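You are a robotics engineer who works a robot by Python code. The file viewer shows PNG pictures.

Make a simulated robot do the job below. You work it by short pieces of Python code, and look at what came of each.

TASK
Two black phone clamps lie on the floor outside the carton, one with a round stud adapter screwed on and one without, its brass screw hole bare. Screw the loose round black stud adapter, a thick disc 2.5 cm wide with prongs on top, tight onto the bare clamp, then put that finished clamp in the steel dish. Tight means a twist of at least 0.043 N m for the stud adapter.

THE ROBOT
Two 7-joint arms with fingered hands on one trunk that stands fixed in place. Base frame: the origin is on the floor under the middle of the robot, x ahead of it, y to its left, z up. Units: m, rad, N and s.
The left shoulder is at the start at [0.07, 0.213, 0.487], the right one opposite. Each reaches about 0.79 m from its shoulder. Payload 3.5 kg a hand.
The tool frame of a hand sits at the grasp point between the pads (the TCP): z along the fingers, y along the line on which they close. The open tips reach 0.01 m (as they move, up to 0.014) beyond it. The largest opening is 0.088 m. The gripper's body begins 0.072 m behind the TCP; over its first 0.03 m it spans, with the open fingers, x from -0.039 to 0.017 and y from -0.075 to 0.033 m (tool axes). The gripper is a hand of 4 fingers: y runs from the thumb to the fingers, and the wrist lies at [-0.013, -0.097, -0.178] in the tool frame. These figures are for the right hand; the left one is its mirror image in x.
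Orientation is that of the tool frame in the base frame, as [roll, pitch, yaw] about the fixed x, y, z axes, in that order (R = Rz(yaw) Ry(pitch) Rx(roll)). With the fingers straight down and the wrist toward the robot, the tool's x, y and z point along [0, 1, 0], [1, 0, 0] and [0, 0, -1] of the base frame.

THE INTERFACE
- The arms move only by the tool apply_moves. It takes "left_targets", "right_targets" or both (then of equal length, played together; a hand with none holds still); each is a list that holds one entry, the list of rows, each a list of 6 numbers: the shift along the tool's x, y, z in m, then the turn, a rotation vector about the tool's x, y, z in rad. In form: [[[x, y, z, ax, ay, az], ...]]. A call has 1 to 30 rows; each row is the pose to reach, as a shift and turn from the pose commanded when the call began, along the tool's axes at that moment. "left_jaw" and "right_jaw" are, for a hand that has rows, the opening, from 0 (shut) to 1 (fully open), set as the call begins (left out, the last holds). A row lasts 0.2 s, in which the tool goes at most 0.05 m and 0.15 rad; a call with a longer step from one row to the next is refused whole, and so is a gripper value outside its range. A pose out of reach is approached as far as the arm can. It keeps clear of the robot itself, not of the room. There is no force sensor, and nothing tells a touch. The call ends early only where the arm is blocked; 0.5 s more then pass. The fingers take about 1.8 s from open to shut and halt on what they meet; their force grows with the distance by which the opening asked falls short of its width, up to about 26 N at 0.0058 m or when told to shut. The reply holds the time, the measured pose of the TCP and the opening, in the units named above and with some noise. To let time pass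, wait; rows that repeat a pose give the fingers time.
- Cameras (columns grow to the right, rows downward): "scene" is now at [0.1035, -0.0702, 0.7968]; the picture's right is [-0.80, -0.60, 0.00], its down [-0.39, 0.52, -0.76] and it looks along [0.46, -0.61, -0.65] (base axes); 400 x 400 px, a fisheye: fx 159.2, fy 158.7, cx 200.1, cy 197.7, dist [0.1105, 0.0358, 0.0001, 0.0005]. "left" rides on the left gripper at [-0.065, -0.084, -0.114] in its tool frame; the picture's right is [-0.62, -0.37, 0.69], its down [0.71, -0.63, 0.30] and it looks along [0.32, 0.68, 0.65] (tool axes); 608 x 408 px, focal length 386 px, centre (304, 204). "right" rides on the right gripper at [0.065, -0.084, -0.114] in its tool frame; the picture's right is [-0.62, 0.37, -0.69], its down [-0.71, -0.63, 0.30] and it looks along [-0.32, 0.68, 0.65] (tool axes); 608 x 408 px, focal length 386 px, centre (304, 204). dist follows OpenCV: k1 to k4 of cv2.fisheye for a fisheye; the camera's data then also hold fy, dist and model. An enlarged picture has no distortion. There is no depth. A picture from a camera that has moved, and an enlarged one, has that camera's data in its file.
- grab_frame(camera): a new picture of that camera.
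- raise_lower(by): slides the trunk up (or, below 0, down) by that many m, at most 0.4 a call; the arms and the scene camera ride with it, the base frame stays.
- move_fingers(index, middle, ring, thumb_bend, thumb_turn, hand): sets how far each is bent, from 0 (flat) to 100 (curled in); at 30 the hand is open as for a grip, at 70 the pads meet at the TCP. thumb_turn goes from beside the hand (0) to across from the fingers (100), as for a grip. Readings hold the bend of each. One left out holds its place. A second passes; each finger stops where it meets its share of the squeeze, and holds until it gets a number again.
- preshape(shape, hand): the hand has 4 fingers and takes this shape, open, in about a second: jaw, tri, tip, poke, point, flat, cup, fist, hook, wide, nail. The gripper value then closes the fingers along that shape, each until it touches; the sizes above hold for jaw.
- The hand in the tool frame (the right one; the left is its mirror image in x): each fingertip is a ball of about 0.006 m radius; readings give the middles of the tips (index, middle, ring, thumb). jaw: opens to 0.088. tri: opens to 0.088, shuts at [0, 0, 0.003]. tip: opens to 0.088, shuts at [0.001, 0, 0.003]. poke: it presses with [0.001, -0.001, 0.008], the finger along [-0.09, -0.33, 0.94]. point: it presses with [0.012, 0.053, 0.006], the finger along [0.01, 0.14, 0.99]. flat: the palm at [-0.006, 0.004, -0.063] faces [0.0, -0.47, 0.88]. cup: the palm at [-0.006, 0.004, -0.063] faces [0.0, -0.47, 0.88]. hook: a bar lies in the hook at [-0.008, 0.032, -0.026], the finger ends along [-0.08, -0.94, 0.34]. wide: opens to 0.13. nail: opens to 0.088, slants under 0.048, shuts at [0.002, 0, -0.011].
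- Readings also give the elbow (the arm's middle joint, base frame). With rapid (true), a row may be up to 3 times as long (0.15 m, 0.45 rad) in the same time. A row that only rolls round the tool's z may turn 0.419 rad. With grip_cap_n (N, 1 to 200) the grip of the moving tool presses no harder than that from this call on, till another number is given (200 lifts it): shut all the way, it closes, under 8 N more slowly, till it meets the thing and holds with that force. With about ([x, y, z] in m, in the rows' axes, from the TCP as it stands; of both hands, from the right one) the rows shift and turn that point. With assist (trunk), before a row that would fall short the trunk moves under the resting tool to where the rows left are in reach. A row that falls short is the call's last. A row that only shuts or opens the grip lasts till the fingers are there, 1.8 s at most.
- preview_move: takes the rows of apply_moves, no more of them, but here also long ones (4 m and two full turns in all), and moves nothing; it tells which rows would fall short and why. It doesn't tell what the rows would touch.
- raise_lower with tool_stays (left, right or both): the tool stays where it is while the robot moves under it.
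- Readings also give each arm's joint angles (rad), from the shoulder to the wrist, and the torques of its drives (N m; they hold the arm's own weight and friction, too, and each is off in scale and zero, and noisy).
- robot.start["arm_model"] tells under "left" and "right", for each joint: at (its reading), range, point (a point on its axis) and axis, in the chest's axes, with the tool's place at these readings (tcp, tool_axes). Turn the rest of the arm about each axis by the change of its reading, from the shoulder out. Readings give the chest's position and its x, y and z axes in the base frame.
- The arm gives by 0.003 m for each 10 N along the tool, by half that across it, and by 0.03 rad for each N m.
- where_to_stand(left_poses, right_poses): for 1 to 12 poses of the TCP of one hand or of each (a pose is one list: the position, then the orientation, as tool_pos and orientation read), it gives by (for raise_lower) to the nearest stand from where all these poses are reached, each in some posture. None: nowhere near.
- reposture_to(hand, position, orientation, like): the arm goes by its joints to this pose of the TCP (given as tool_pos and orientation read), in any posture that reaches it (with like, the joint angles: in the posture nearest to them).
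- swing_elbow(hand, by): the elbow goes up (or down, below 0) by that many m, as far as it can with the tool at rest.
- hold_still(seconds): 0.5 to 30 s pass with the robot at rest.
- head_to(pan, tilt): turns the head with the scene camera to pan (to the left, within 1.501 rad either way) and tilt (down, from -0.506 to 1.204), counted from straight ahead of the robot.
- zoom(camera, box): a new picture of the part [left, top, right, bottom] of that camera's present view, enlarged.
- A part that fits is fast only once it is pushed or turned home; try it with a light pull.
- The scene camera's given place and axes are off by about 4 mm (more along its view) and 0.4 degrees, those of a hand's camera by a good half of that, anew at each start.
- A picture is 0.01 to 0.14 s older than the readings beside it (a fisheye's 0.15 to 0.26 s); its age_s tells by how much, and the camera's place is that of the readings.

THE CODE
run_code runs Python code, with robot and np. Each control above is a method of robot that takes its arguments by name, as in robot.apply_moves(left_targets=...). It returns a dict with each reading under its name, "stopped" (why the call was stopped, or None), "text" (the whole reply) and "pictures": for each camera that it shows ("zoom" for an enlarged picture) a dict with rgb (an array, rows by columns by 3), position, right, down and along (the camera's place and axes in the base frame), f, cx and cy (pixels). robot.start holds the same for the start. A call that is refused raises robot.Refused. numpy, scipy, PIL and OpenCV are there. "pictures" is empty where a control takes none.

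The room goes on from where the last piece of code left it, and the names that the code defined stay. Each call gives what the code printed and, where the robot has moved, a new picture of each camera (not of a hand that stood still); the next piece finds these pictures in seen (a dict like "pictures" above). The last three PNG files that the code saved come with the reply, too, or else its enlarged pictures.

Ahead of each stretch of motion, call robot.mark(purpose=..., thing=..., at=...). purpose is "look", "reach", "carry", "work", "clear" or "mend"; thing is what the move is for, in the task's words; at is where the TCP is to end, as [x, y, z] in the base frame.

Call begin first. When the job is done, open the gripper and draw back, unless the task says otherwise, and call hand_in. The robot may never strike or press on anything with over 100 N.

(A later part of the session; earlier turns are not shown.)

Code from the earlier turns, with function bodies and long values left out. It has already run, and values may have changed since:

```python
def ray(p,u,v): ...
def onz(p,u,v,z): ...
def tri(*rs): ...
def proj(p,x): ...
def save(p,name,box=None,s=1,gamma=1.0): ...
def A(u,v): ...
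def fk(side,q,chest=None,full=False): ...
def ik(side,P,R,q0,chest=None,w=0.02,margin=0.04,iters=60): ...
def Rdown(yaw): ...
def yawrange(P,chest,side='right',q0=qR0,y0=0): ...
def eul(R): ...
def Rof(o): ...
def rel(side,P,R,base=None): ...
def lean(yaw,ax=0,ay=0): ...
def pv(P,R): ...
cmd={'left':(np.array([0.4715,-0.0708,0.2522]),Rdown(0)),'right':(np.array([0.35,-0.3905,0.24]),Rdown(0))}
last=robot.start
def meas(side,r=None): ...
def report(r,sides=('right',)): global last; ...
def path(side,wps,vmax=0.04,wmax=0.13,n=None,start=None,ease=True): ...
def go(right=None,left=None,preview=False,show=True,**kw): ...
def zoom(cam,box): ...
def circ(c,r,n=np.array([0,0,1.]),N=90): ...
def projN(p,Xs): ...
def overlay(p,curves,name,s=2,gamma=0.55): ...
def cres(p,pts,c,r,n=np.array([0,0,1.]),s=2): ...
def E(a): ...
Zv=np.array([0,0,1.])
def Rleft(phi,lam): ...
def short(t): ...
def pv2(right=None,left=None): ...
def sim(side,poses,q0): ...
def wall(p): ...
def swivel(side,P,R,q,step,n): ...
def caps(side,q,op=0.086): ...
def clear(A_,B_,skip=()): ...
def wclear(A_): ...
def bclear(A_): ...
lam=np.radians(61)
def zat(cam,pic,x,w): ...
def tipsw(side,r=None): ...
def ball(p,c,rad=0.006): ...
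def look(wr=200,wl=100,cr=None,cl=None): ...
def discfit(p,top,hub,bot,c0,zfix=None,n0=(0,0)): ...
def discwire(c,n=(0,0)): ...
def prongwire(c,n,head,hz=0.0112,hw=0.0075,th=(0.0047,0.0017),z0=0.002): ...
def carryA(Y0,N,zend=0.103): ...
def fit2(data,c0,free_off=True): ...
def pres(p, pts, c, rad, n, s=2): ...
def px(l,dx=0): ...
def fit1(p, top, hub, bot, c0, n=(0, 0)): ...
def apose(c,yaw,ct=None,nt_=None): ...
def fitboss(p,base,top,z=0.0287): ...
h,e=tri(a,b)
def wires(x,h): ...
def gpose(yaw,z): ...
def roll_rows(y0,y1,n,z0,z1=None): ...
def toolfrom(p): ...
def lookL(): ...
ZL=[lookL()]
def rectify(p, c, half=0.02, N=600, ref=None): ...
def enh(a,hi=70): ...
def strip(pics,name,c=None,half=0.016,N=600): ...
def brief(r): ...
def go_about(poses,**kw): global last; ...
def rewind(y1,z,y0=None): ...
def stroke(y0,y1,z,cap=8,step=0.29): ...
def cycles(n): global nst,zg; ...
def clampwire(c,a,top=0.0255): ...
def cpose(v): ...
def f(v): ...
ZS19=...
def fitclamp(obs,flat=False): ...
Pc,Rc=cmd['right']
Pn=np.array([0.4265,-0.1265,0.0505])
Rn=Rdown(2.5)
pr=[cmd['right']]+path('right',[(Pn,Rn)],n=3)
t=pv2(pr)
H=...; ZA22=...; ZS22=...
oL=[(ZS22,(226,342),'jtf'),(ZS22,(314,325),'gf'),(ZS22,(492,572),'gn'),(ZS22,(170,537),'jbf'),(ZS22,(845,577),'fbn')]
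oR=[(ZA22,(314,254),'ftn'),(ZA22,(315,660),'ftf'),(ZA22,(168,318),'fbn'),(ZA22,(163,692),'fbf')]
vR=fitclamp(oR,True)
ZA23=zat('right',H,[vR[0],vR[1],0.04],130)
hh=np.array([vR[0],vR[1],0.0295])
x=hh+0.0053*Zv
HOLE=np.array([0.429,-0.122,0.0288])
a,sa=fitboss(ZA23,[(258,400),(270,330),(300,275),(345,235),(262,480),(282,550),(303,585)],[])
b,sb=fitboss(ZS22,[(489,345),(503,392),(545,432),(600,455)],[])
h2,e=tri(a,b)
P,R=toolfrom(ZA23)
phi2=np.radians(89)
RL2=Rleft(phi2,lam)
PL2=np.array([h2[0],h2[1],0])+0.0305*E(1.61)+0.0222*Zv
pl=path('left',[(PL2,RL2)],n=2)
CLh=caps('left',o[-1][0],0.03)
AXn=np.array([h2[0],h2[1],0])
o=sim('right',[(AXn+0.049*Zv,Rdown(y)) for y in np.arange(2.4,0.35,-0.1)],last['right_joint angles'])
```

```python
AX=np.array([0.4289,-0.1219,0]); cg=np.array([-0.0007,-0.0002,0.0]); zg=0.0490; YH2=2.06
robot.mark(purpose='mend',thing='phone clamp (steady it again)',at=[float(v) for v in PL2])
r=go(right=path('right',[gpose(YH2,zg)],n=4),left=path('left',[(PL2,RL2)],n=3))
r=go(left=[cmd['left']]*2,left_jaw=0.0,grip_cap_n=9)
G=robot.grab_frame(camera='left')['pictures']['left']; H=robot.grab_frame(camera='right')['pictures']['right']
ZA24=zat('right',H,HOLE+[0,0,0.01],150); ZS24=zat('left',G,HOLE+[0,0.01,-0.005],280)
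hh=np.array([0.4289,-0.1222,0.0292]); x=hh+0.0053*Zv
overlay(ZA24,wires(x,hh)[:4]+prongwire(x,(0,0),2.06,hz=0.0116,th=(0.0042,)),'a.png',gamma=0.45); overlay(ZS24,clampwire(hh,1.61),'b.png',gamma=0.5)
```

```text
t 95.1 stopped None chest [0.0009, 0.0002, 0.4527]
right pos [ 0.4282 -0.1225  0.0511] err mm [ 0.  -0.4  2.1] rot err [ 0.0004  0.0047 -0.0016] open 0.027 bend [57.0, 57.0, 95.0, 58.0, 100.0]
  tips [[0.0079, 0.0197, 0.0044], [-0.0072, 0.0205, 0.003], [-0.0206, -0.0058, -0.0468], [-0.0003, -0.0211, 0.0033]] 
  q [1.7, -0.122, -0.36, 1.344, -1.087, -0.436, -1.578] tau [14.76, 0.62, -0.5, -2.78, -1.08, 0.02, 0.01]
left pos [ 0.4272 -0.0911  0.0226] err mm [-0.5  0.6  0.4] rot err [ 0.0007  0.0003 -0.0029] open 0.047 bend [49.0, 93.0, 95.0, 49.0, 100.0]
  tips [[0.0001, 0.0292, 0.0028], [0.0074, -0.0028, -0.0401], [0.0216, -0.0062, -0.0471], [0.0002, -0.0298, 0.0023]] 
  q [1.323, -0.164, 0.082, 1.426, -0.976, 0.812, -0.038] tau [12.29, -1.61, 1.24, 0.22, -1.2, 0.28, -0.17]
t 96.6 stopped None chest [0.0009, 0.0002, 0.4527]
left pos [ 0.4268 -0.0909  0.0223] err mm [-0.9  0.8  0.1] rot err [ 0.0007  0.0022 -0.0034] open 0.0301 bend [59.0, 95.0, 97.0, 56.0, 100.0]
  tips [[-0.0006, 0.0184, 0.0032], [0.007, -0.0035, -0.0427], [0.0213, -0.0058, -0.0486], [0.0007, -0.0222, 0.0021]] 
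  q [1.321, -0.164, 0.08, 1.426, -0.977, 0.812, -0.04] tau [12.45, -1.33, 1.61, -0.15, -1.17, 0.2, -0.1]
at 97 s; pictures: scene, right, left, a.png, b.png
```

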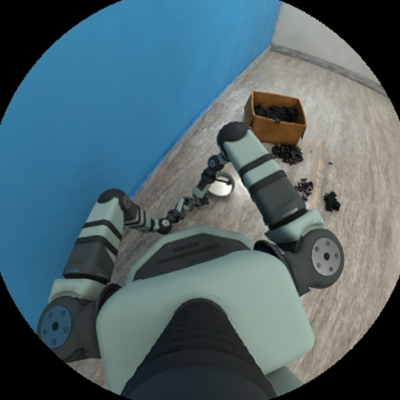

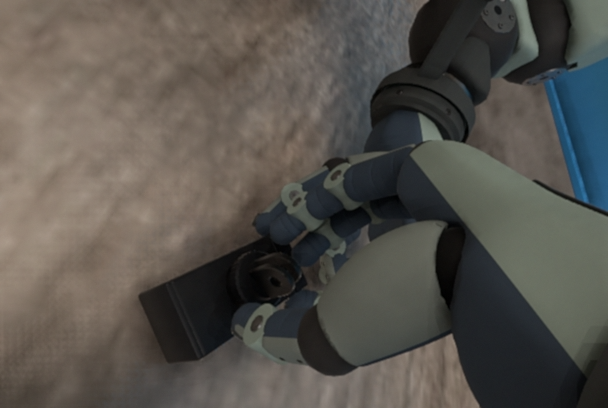

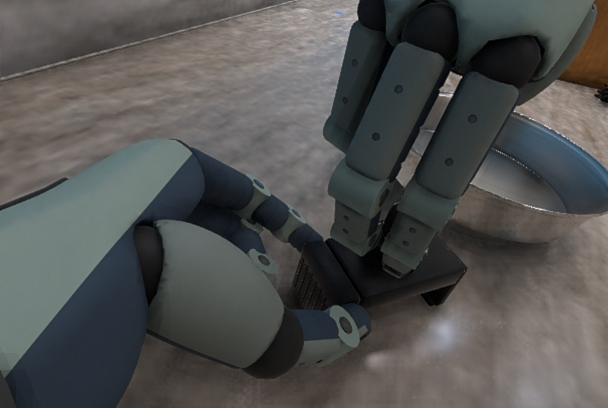

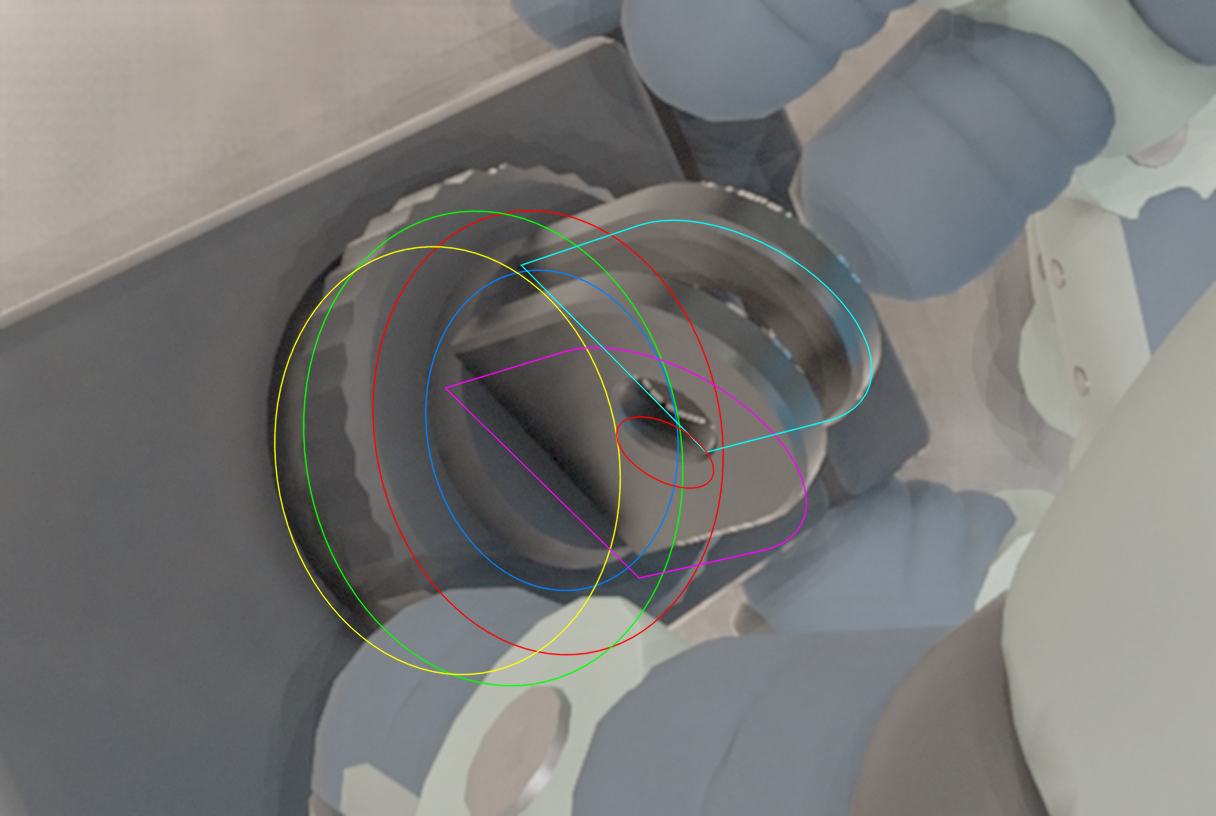

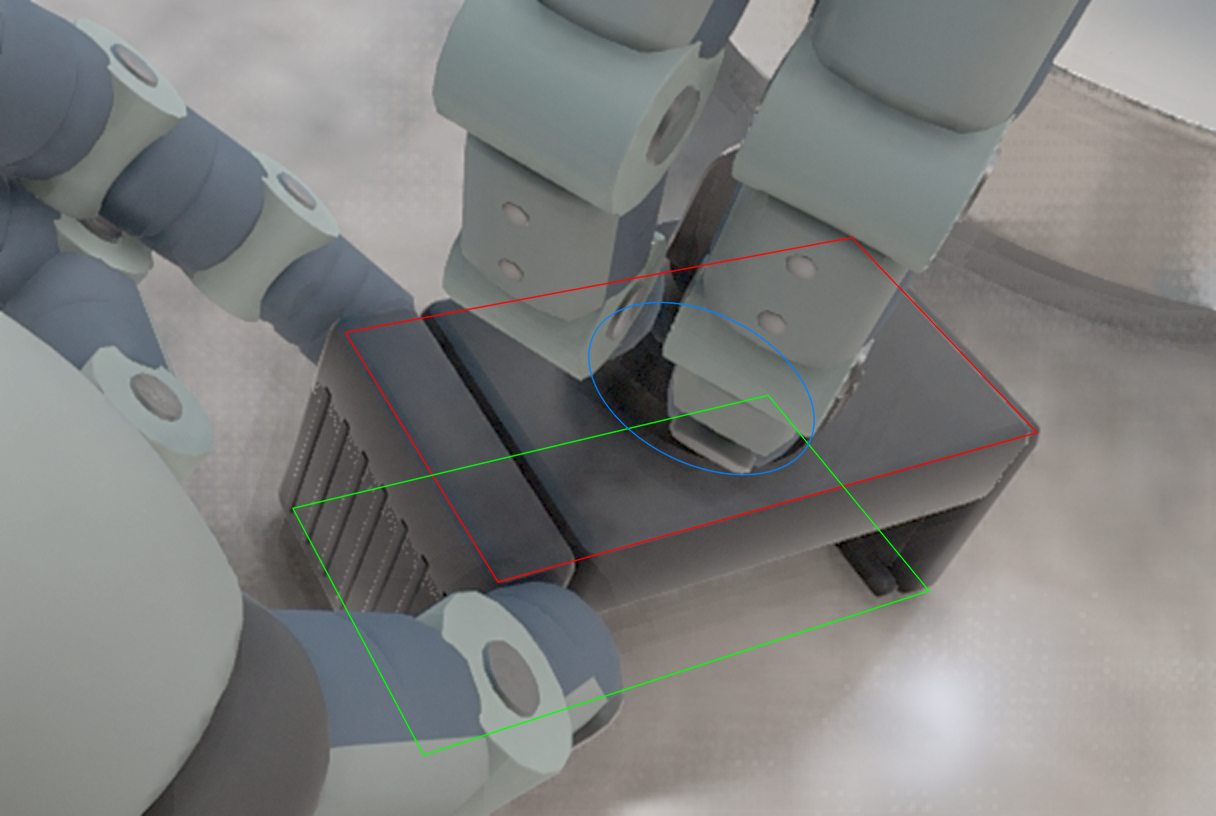

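```python
def snap():
    G=robot.grab_frame(camera='left')['pictures']['left']; H=robot.grab_frame(camera='right')['pictures']['right']
    return zat('right',H,HOLE+[0,0,0.005],200),zat('left',G,HOLE+[0,0.008,-0.003],260)
def lbrief(r):
    p,R=meas('left',r); print('   left err',((p-cmd['left'][0])*1000).round(1),'open',r['left_opening'],[r['left_fingertips'][i] for i in (0,3)],'tauL',r['left_joint torques'],'tauR',r['right_joint torques'])
robot.mark(purpose='work',thing='screw the stud adapter tight',at=[float(v) for v in gpose(1.3,zg)[0]])
poses=[cmd['right'],cmd['right'],gpose(YH2-0.03,zg)]+roll_rows(YH2-0.03,1.3,5,zg)
r=go_about(poses,right_jaw=0.0,grip_cap_n=8); lbrief(r)
ZA25,ZS25=snap()
overlay(ZA25,prongwire(x,(0,0),1.3,hz=0.0116,th=(0.0042,)),'a.png',gamma=0.45); overlay(ZS25,clampwire(hh,1.58)+prongwire(x,(0,0),1.3,hz=0.0116,th=(0.0042,)),'b.png',gamma=0.5)
```

```text
t 99.9 None err [ 0.  -0.6  0.9] yawerr -0.0018 open 0.0009 tips [[0.0083, 0.0041], [-0.0072, 0.0069], [-0.0012, -0.0111]] tau7 -0.09 chest 0.4527 Lopen 0.0287
   left err [-1.   0.1  0.1] open 0.0287 [[-0.0004, 0.0186, 0.0031], [-0.0014, -0.0208, 0.0016]] tauL [12.65, -0.58, 0.94, 0.0, -0.91, 0.3, -0.12] tauR [13.83, 0.51, -1.49, -1.29, 0.02, 0.31, -0.09]
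at 100 s; pictures: scene, right, a.png, b.png
```

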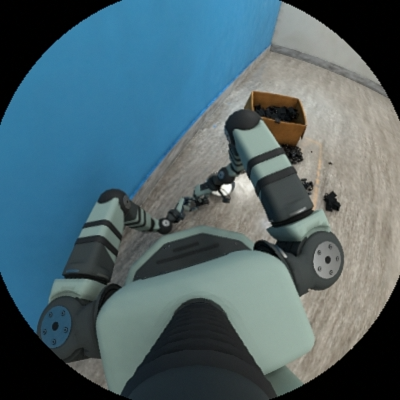

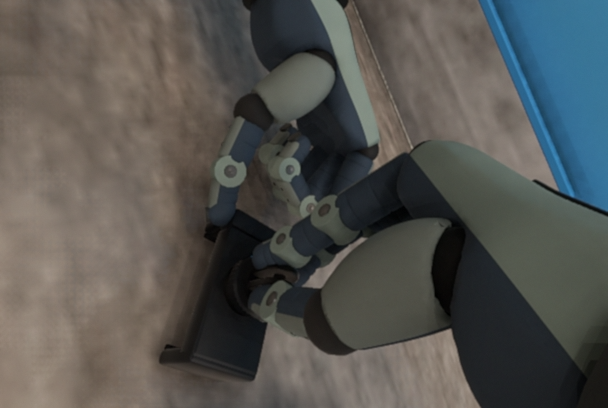

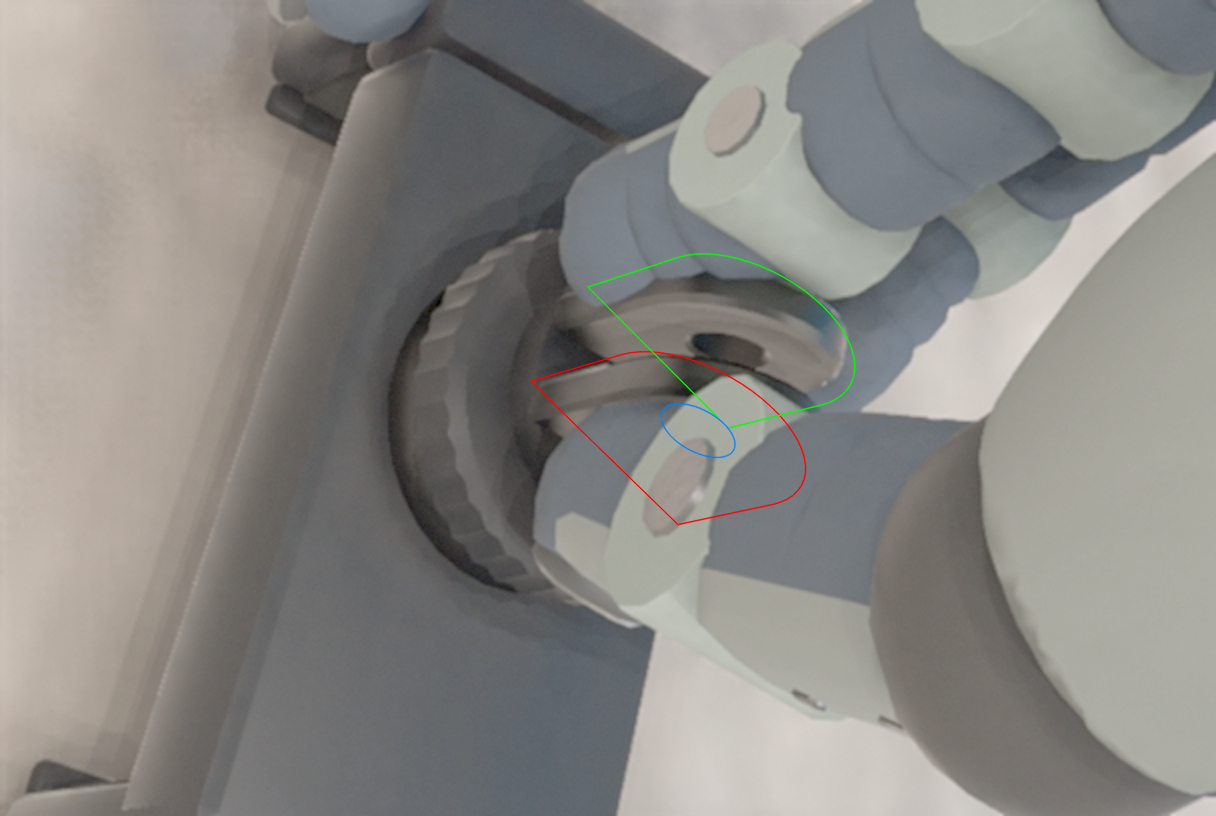

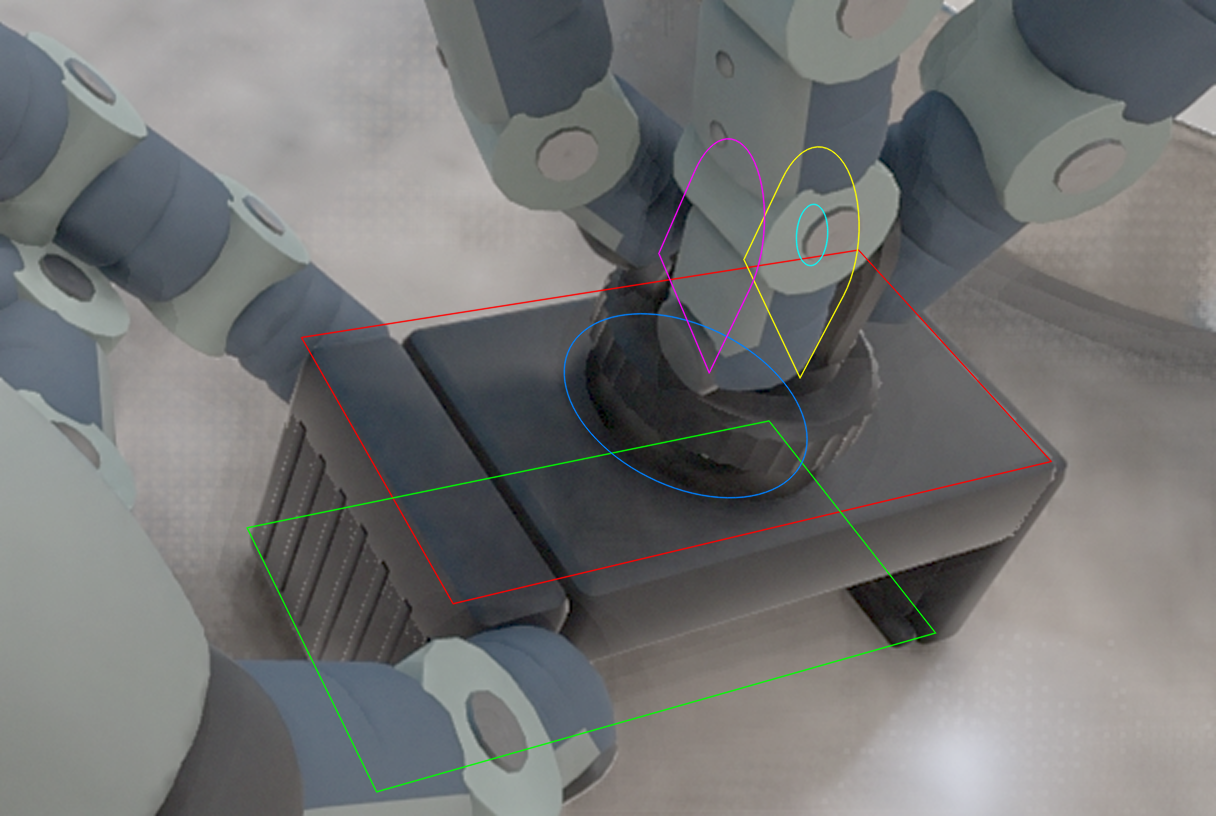

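```python
Pc,Rc=cmd['right']; cg=np.array([-0.0005,-0.002,0.0]); cc=Pc+Rc@cg
r=go_about([(cc-Rdown(y)@cg,Rdown(y)) for y in (1.2,1.08,0.96,0.86)]); lbrief(r)
ZA26,ZS26=snap()
overlay(ZA26,prongwire(x,(0,0),0.86,hz=0.0116,th=(0.0042,)),'a.png',gamma=0.45); overlay(ZS26,clampwire(hh,1.58),'b.png',gamma=0.45)
```

```text
t 101.1 None err [ 0.  -1.   1.2] yawerr 0.0002 open 0.0005 tips [[0.0061, 0.0041], [-0.0072, 0.0069], [-0.0012, -0.0111]] tau7 -0.06 chest 0.4527 Lopen 0.0286
   left err [-1.   0.1  0.1] open 0.0286 [[-0.0004, 0.0186, 0.0031], [-0.0014, -0.0208, 0.0016]] tauL [12.63, -0.31, 0.79, -0.25, -0.85, 0.39, -0.09] tauR [13.13, 0.97, -0.84, -1.09, -0.06, 0.28, -0.06]
at 101 s; pictures: scene, right, a.png, b.png
```

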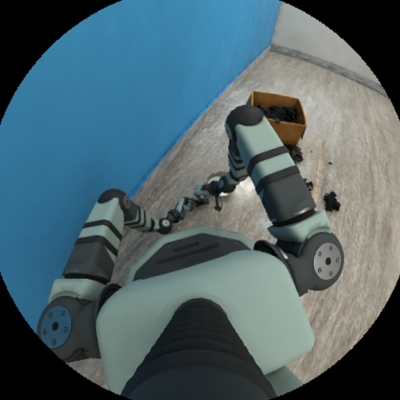

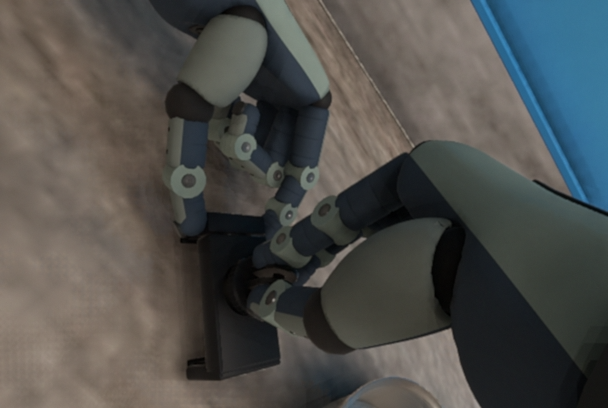

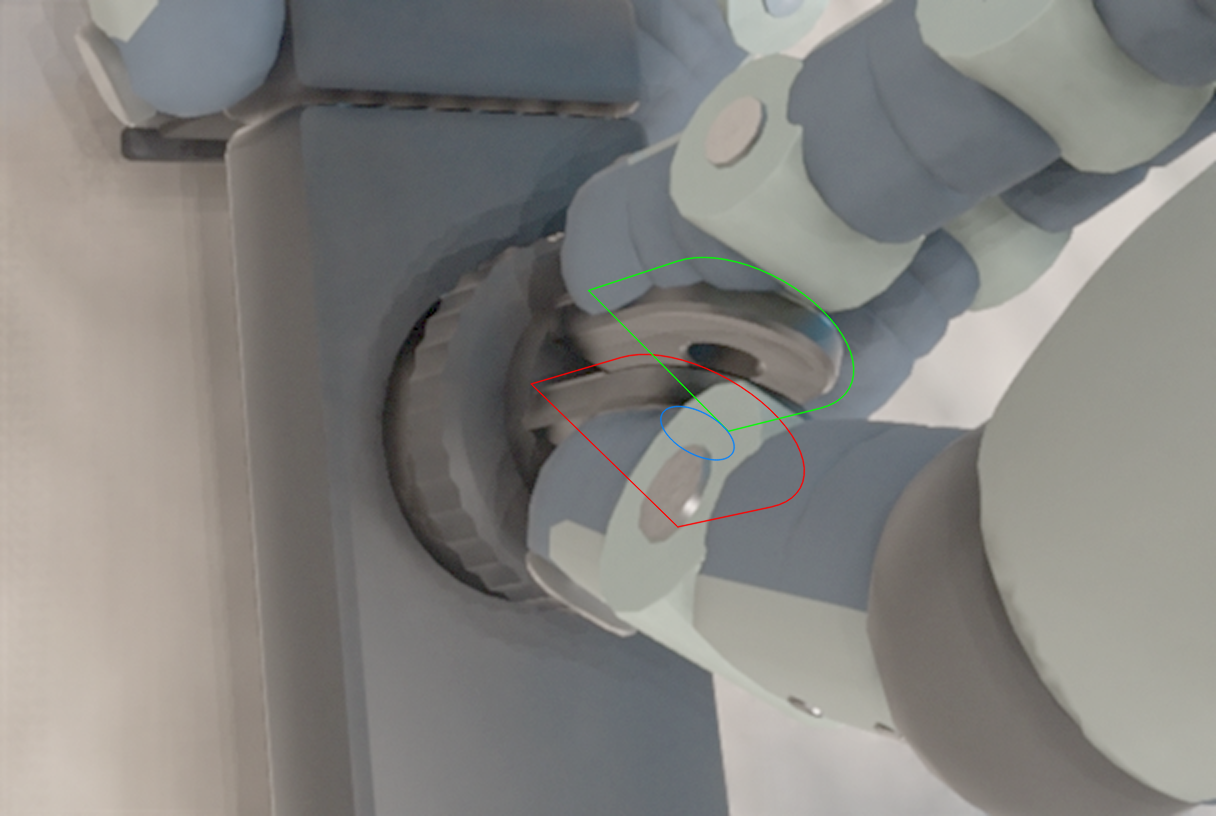

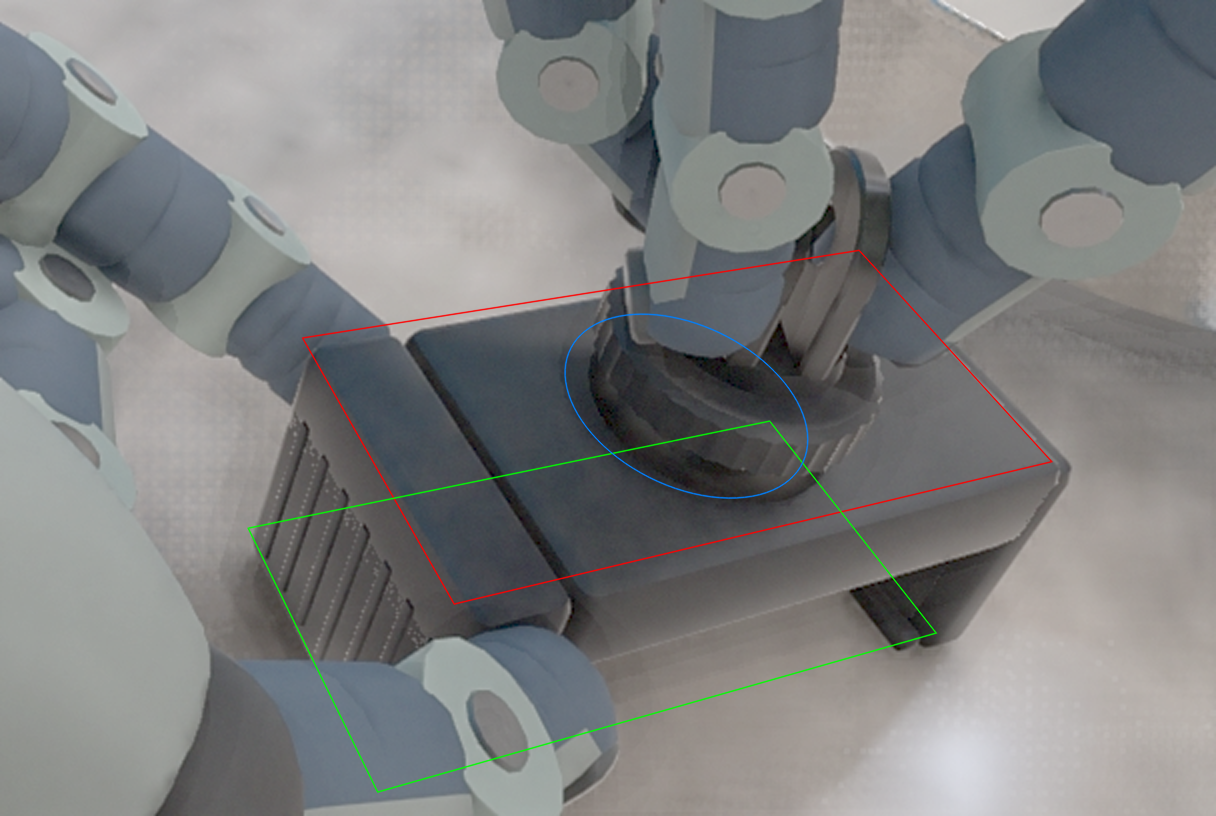

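```python
r=go_about([(cc-Rdown(y)@cg,Rdown(y)) for y in (0.72,0.55)]); lbrief(r)
ZL.append(lookL())
cg=np.array([-0.0007,-0.0004,0.0]); AX=np.array([0.4283,-0.1226,0]); zg=0.0480; YH2=2.25
r=rewind(YH2,zg,0.55); lbrief(r)
ZA27,ZS27=snap()
hh=np.array([0.4283,-0.1228,0.0292]); x=hh+0.0050*Zv
overlay(ZA27,wires(x,hh)[:4]+prongwire(x,(0,0),YH2-np.pi/2,hz=0.0116,th=(0.0042,)),'a.png',gamma=0.45)
strip(ZL[-4:],'c.png',c=h+0.005*Zv+[0.003,0,0],half=0.02)
```

```text
t 102.0 None err [-0.2 -0.7  1.6] yawerr -0.0028 open 0.0006 tips [[0.0083, 0.005], [-0.0079, 0.0074], [0.0, -0.0114]] tau7 -0.06 chest 0.4527 Lopen 0.0283
   left err [-1.   0.6  0.1] open 0.0283 [[-0.0004, 0.0186, 0.0031], [-0.0001, -0.0214, 0.0019]] tauL [13.11, -0.45, 1.16, 0.12, -0.99, 0.31, -0.15] tauR [13.48, 0.3, 0.01, -0.74, -0.36, 0.46, -0.06]
  t 104.9 None err [0.4 0.5 0.5] yawerr 0.0034 open 0.0242 tips [[0.0079, 0.0184], [-0.0071, 0.0187], [-0.0003, -0.0196]] tau7 -0.07 chest 0.4527 Lopen 0.0283
   left err [-0.9  0.8  0.1] open 0.0283 [[-0.0004, 0.0186, 0.0031], [-0.0001, -0.0214, 0.0019]] tauL [12.44, -1.44, 1.59, -0.37, -1.27, 0.2, -0.11] tauR [15.98, -0.36, -0.89, -2.44, -0.91, 0.16, -0.07]
at 105 s; pictures: scene, right, a.png, c.png
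```

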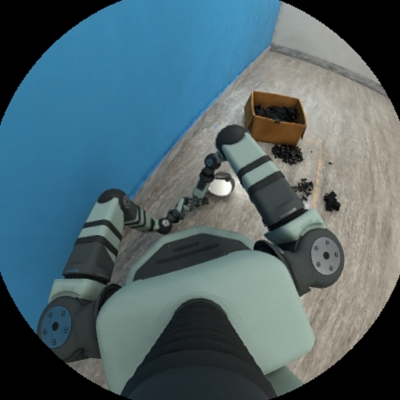

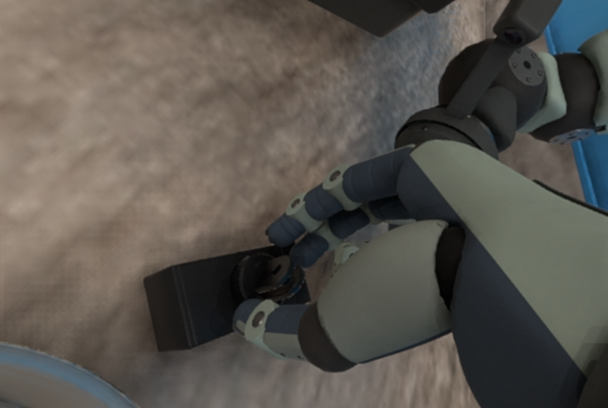

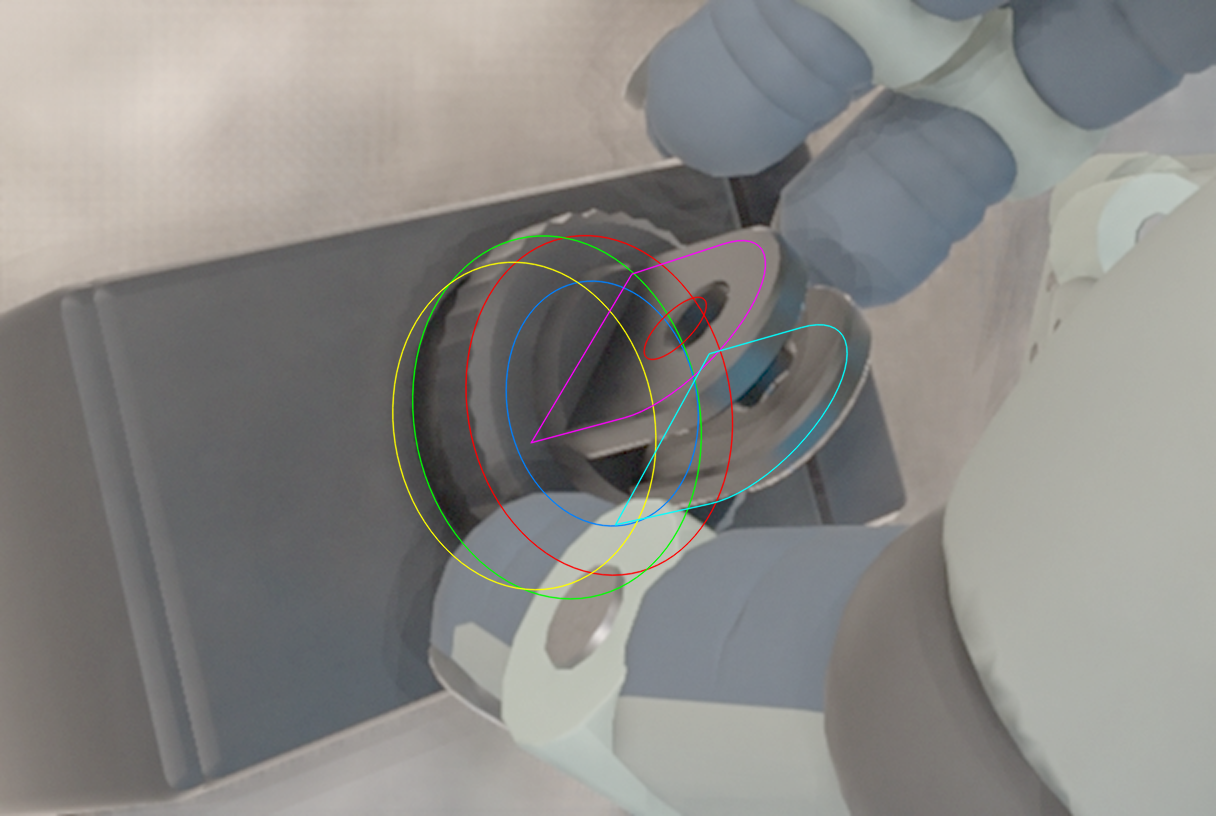

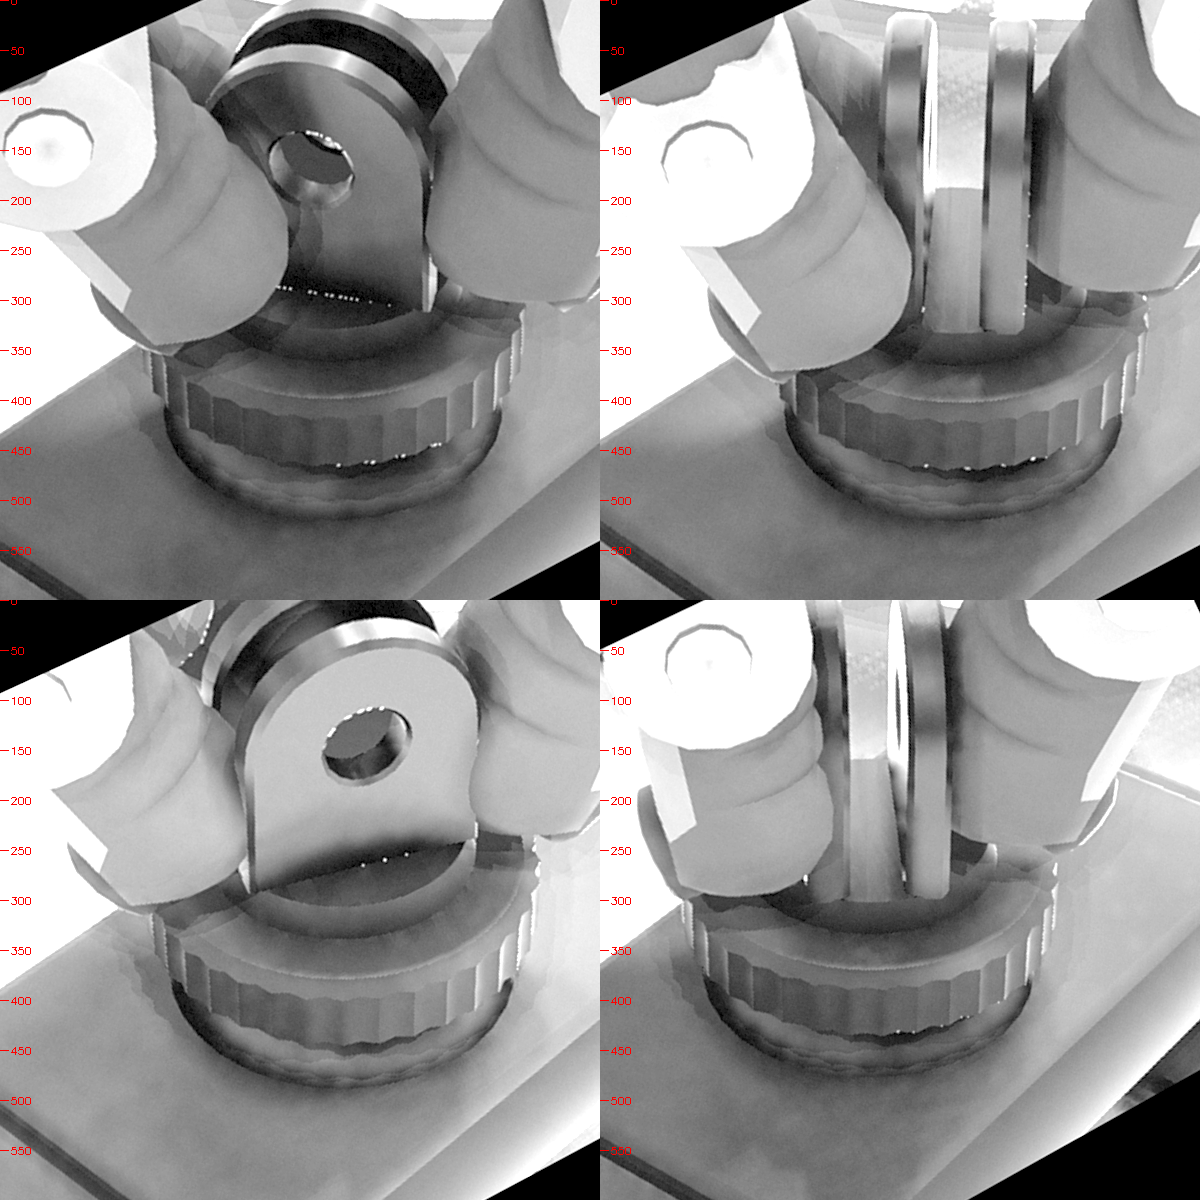

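```python
zg=0.0478
poses=[cmd['right'],cmd['right'],gpose(YH2-0.03,zg)]+roll_rows(YH2-0.03,1.45,4,zg)
r=go_about(poses,right_jaw=0.0,grip_cap_n=8); lbrief(r)
ZA28,ZS28=snap()
overlay(ZA28,prongwire(x,(0,0),1.45-np.pi/2,hz=0.0116,th=(0.0042,)),'a.png',gamma=0.45); overlay(ZS28,clampwire(hh,1.57),'b.png',gamma=0.45)
```

```text
t 107.2 None err [0.  0.1 0.8] yawerr -0.0018 open 0.0088 tips [[0.0075, 0.0094], [-0.0073, 0.0107], [0.0014, -0.0103]] tau7 -0.03 chest 0.4527 Lopen 0.0283
   left err [-0.9  0.7  0.2] open 0.0283 [[-0.0004, 0.0186, 0.0031], [-0.0001, -0.0214, 0.0019]] tauL [12.73, -1.44, 1.38, 0.0, -1.07, 0.24, -0.11] tauR [14.26, 0.34, -0.39, -2.01, -1.2, 0.07, -0.03]
at 107 s; pictures: scene, right, a.png, b.png
```

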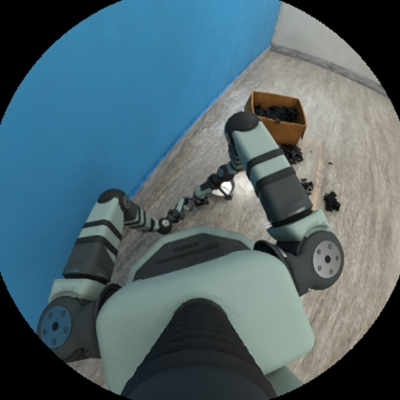

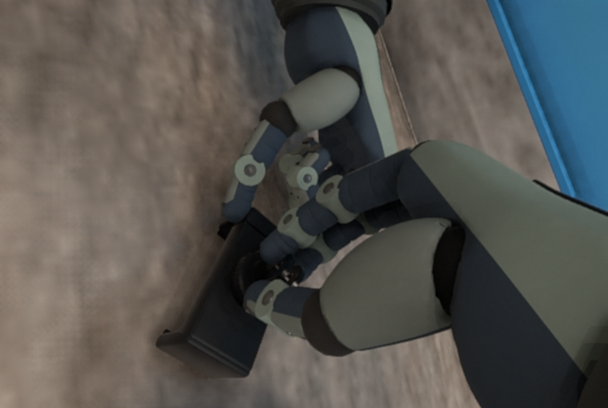

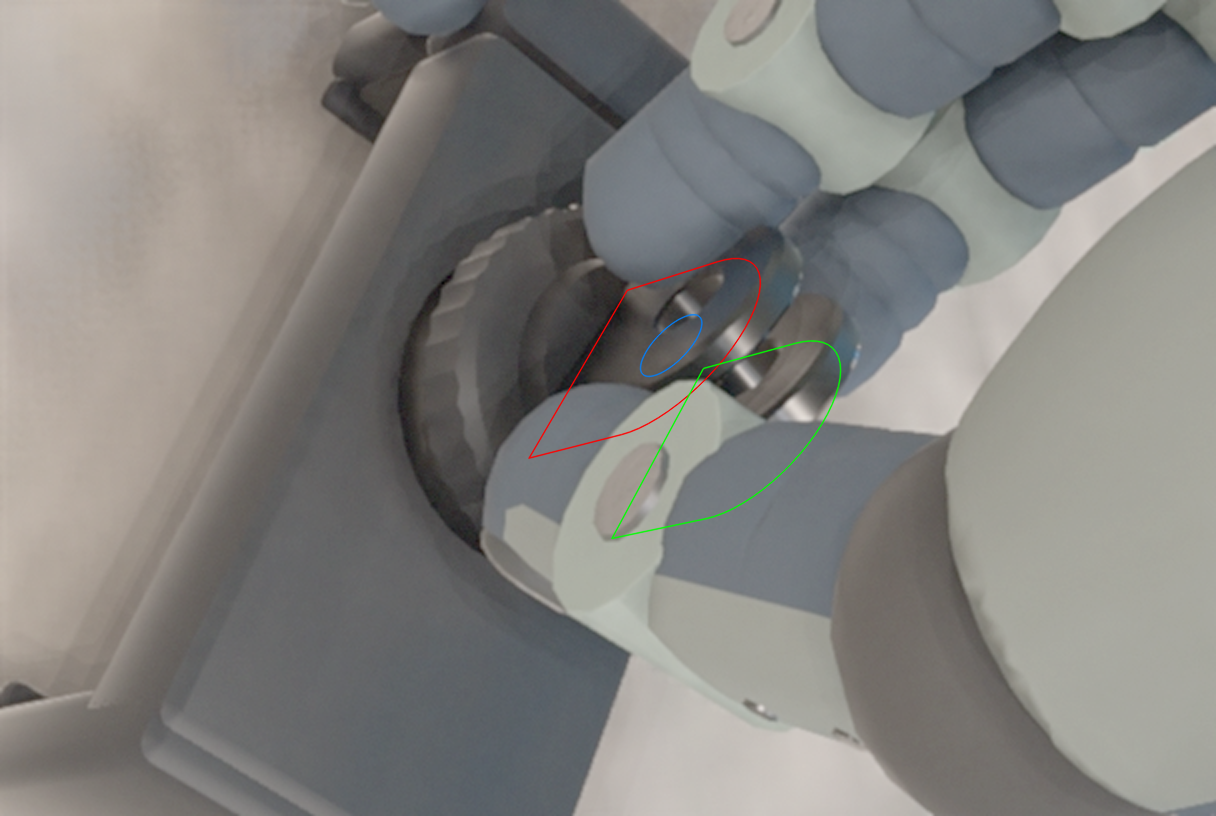

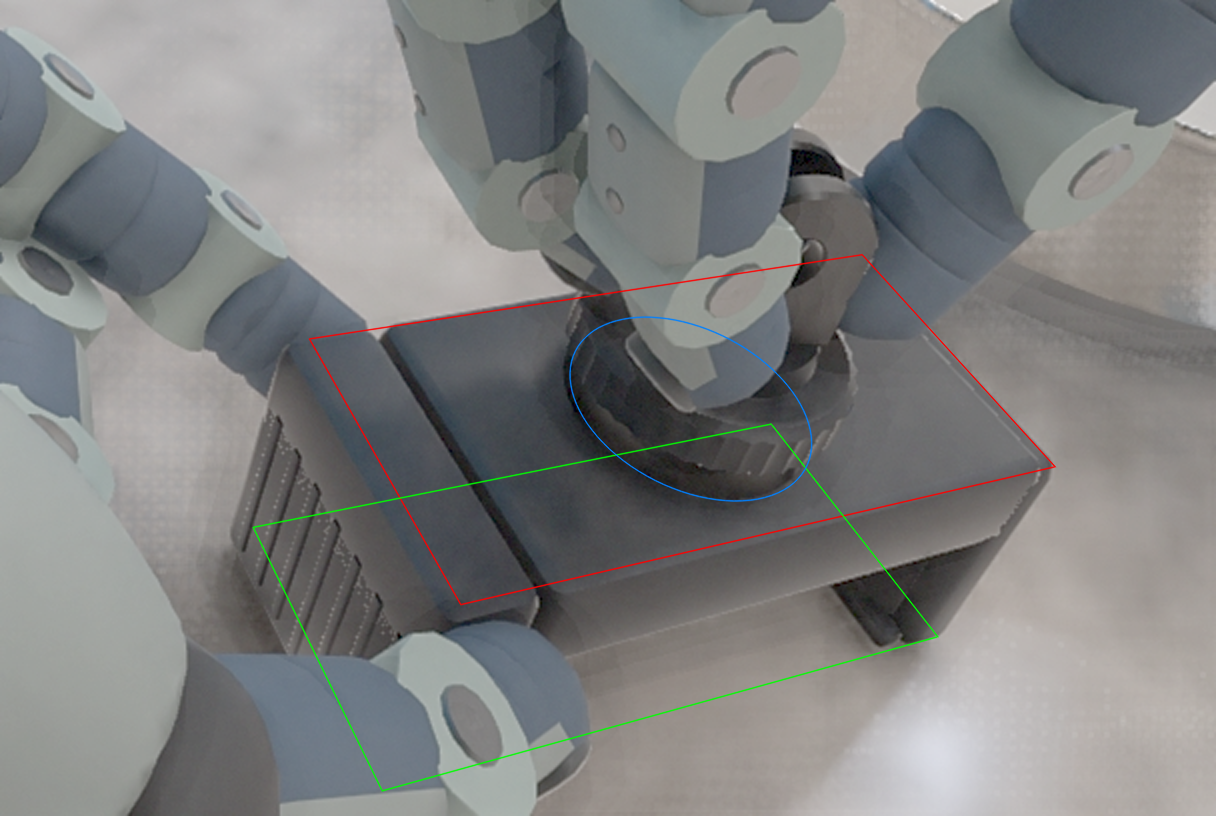

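```python
r=go_about(roll_rows(1.45,1.0,3,zg)); lbrief(r)
t_=r['right_fingertips']
if 0.007<r['right_opening']<0.0105 and abs(t_[0][1]-t_[1][1])<0.004 and r['left_fingertips'][0][0]>-0.003:
    r=go_about(roll_rows(1.0,0.55,3,zg)); lbrief(r)
ZA29,ZS29=snap(); ZL.append(lookL())
save(ZA29,'a.png',None,2,0.45); overlay(ZS29,clampwire(hh,1.57),'b.png',gamma=0.45)
strip(ZL[-2:],'c.png',c=h+0.005*Zv+[0.007,0,0],half=0.016)
```

```text
t 108.3 None err [-0.2  0.1  0.3] yawerr 0.0042 open 0.0092 tips [[0.0087, 0.0072], [-0.0073, 0.0112], [-0.0005, -0.0109]] tau7 -0.05 chest 0.4531 Lopen 0.0282
   left err [-0.7  0.9  0.2] open 0.0282 [[-0.0004, 0.0186, 0.0031], [-0.0001, -0.0214, 0.0019]] tauL [12.72, -1.7, 1.79, 0.14, -1.07, 0.01, -0.12] tauR [14.42, 0.48, -0.04, -1.53, -1.09, 0.46, -0.05]
at 108 s; pictures: scene, right, a.png, b.png, c.png
```

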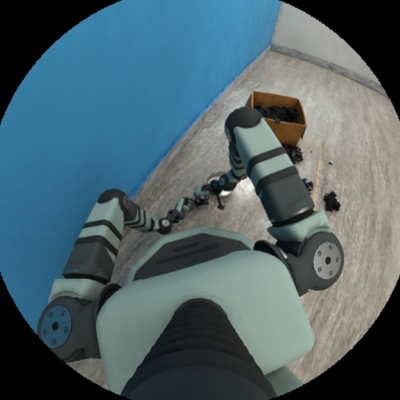

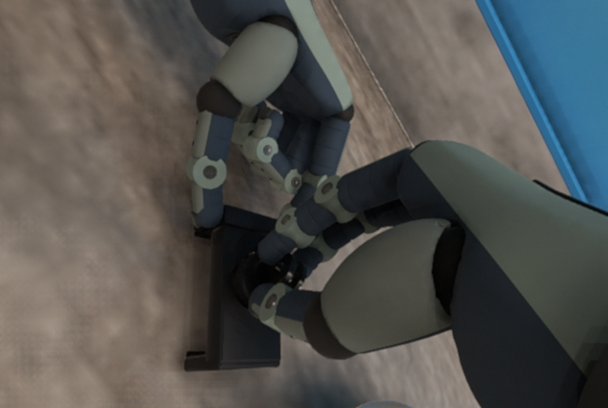

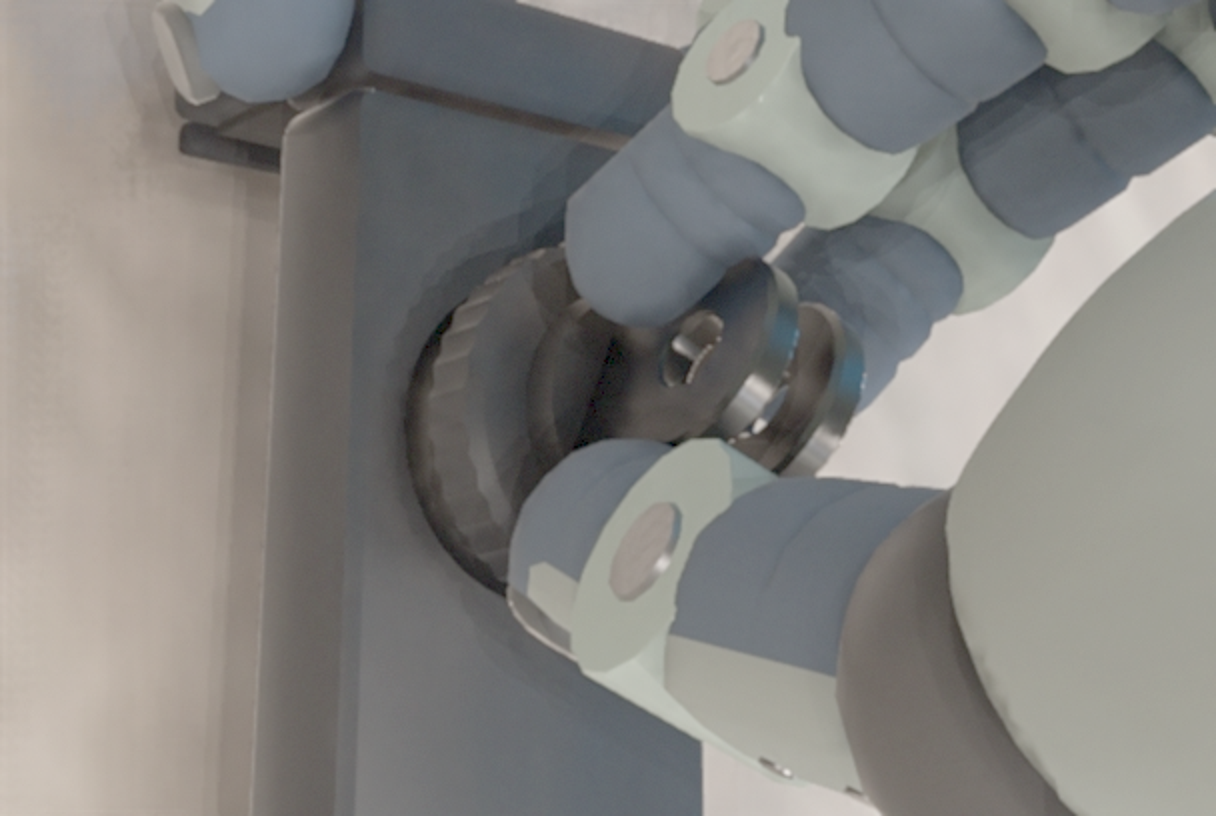

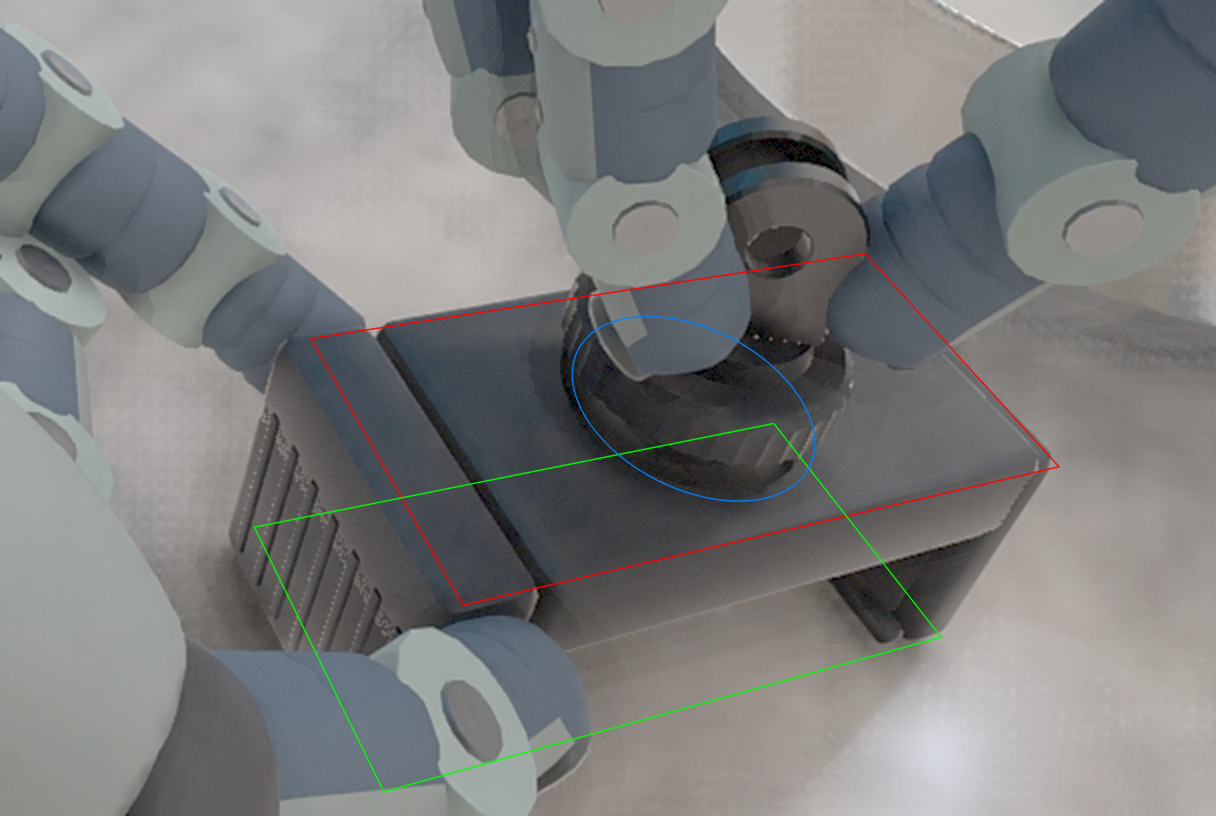

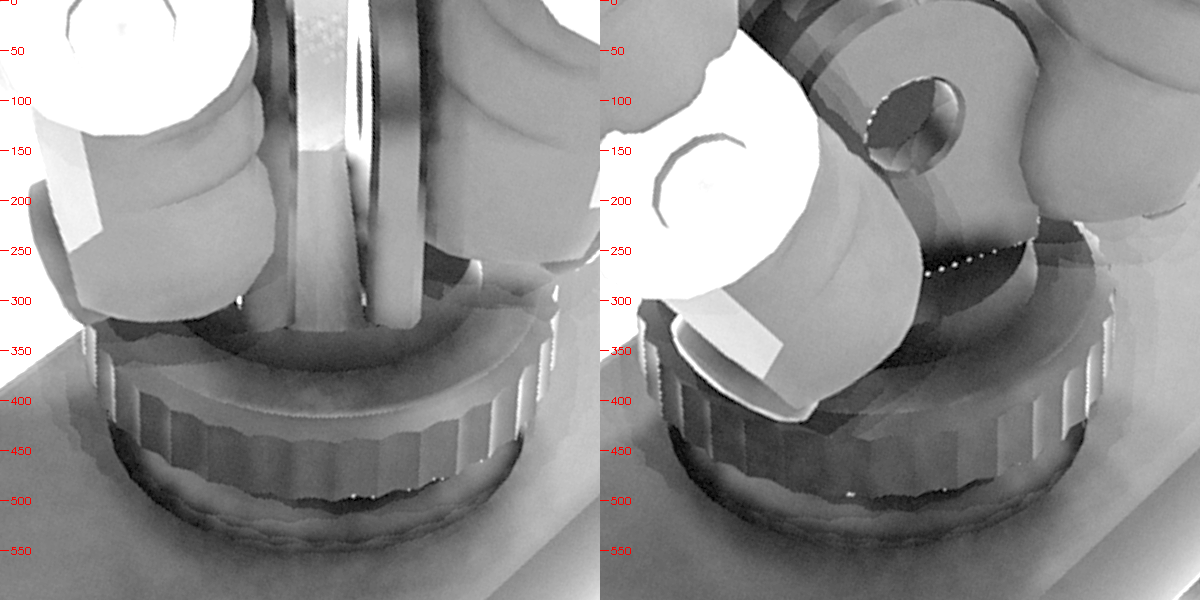

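```python
r=go_about(roll_rows(1.0,0.6,3,zg)); lbrief(r)
ZA30,ZS30=snap(); ZL.append(lookL())
save(ZA30,'a.png',None,2,0.45); overlay(ZS30,clampwire(hh,1.57),'b.png',gamma=0.45)
strip(ZL[-2:],'c.png',c=h+0.005*Zv+[0.007,0,0],half=0.016)
```

```text
t 109.4 None err [-0.7  0.2 -0.2] yawerr 0.0062 open 0.0081 tips [[0.0076, 0.0061], [-0.0076, 0.0115], [-0.003, -0.0108]] tau7 -0.02 chest 0.4531 Lopen 0.0285
   left err [-0.4  0.8  0.4] open 0.0285 [[-0.0006, 0.0189, 0.0039], [-0.0012, -0.0195, 0.0018]] tauL [11.75, -1.86, 1.48, 0.53, -0.95, -0.16, -0.17] tauR [14.42, 0.33, -0.05, -1.81, -0.7, 0.83, -0.02]
at 109 s; pictures: scene, right, a.png, b.png, c.png
```

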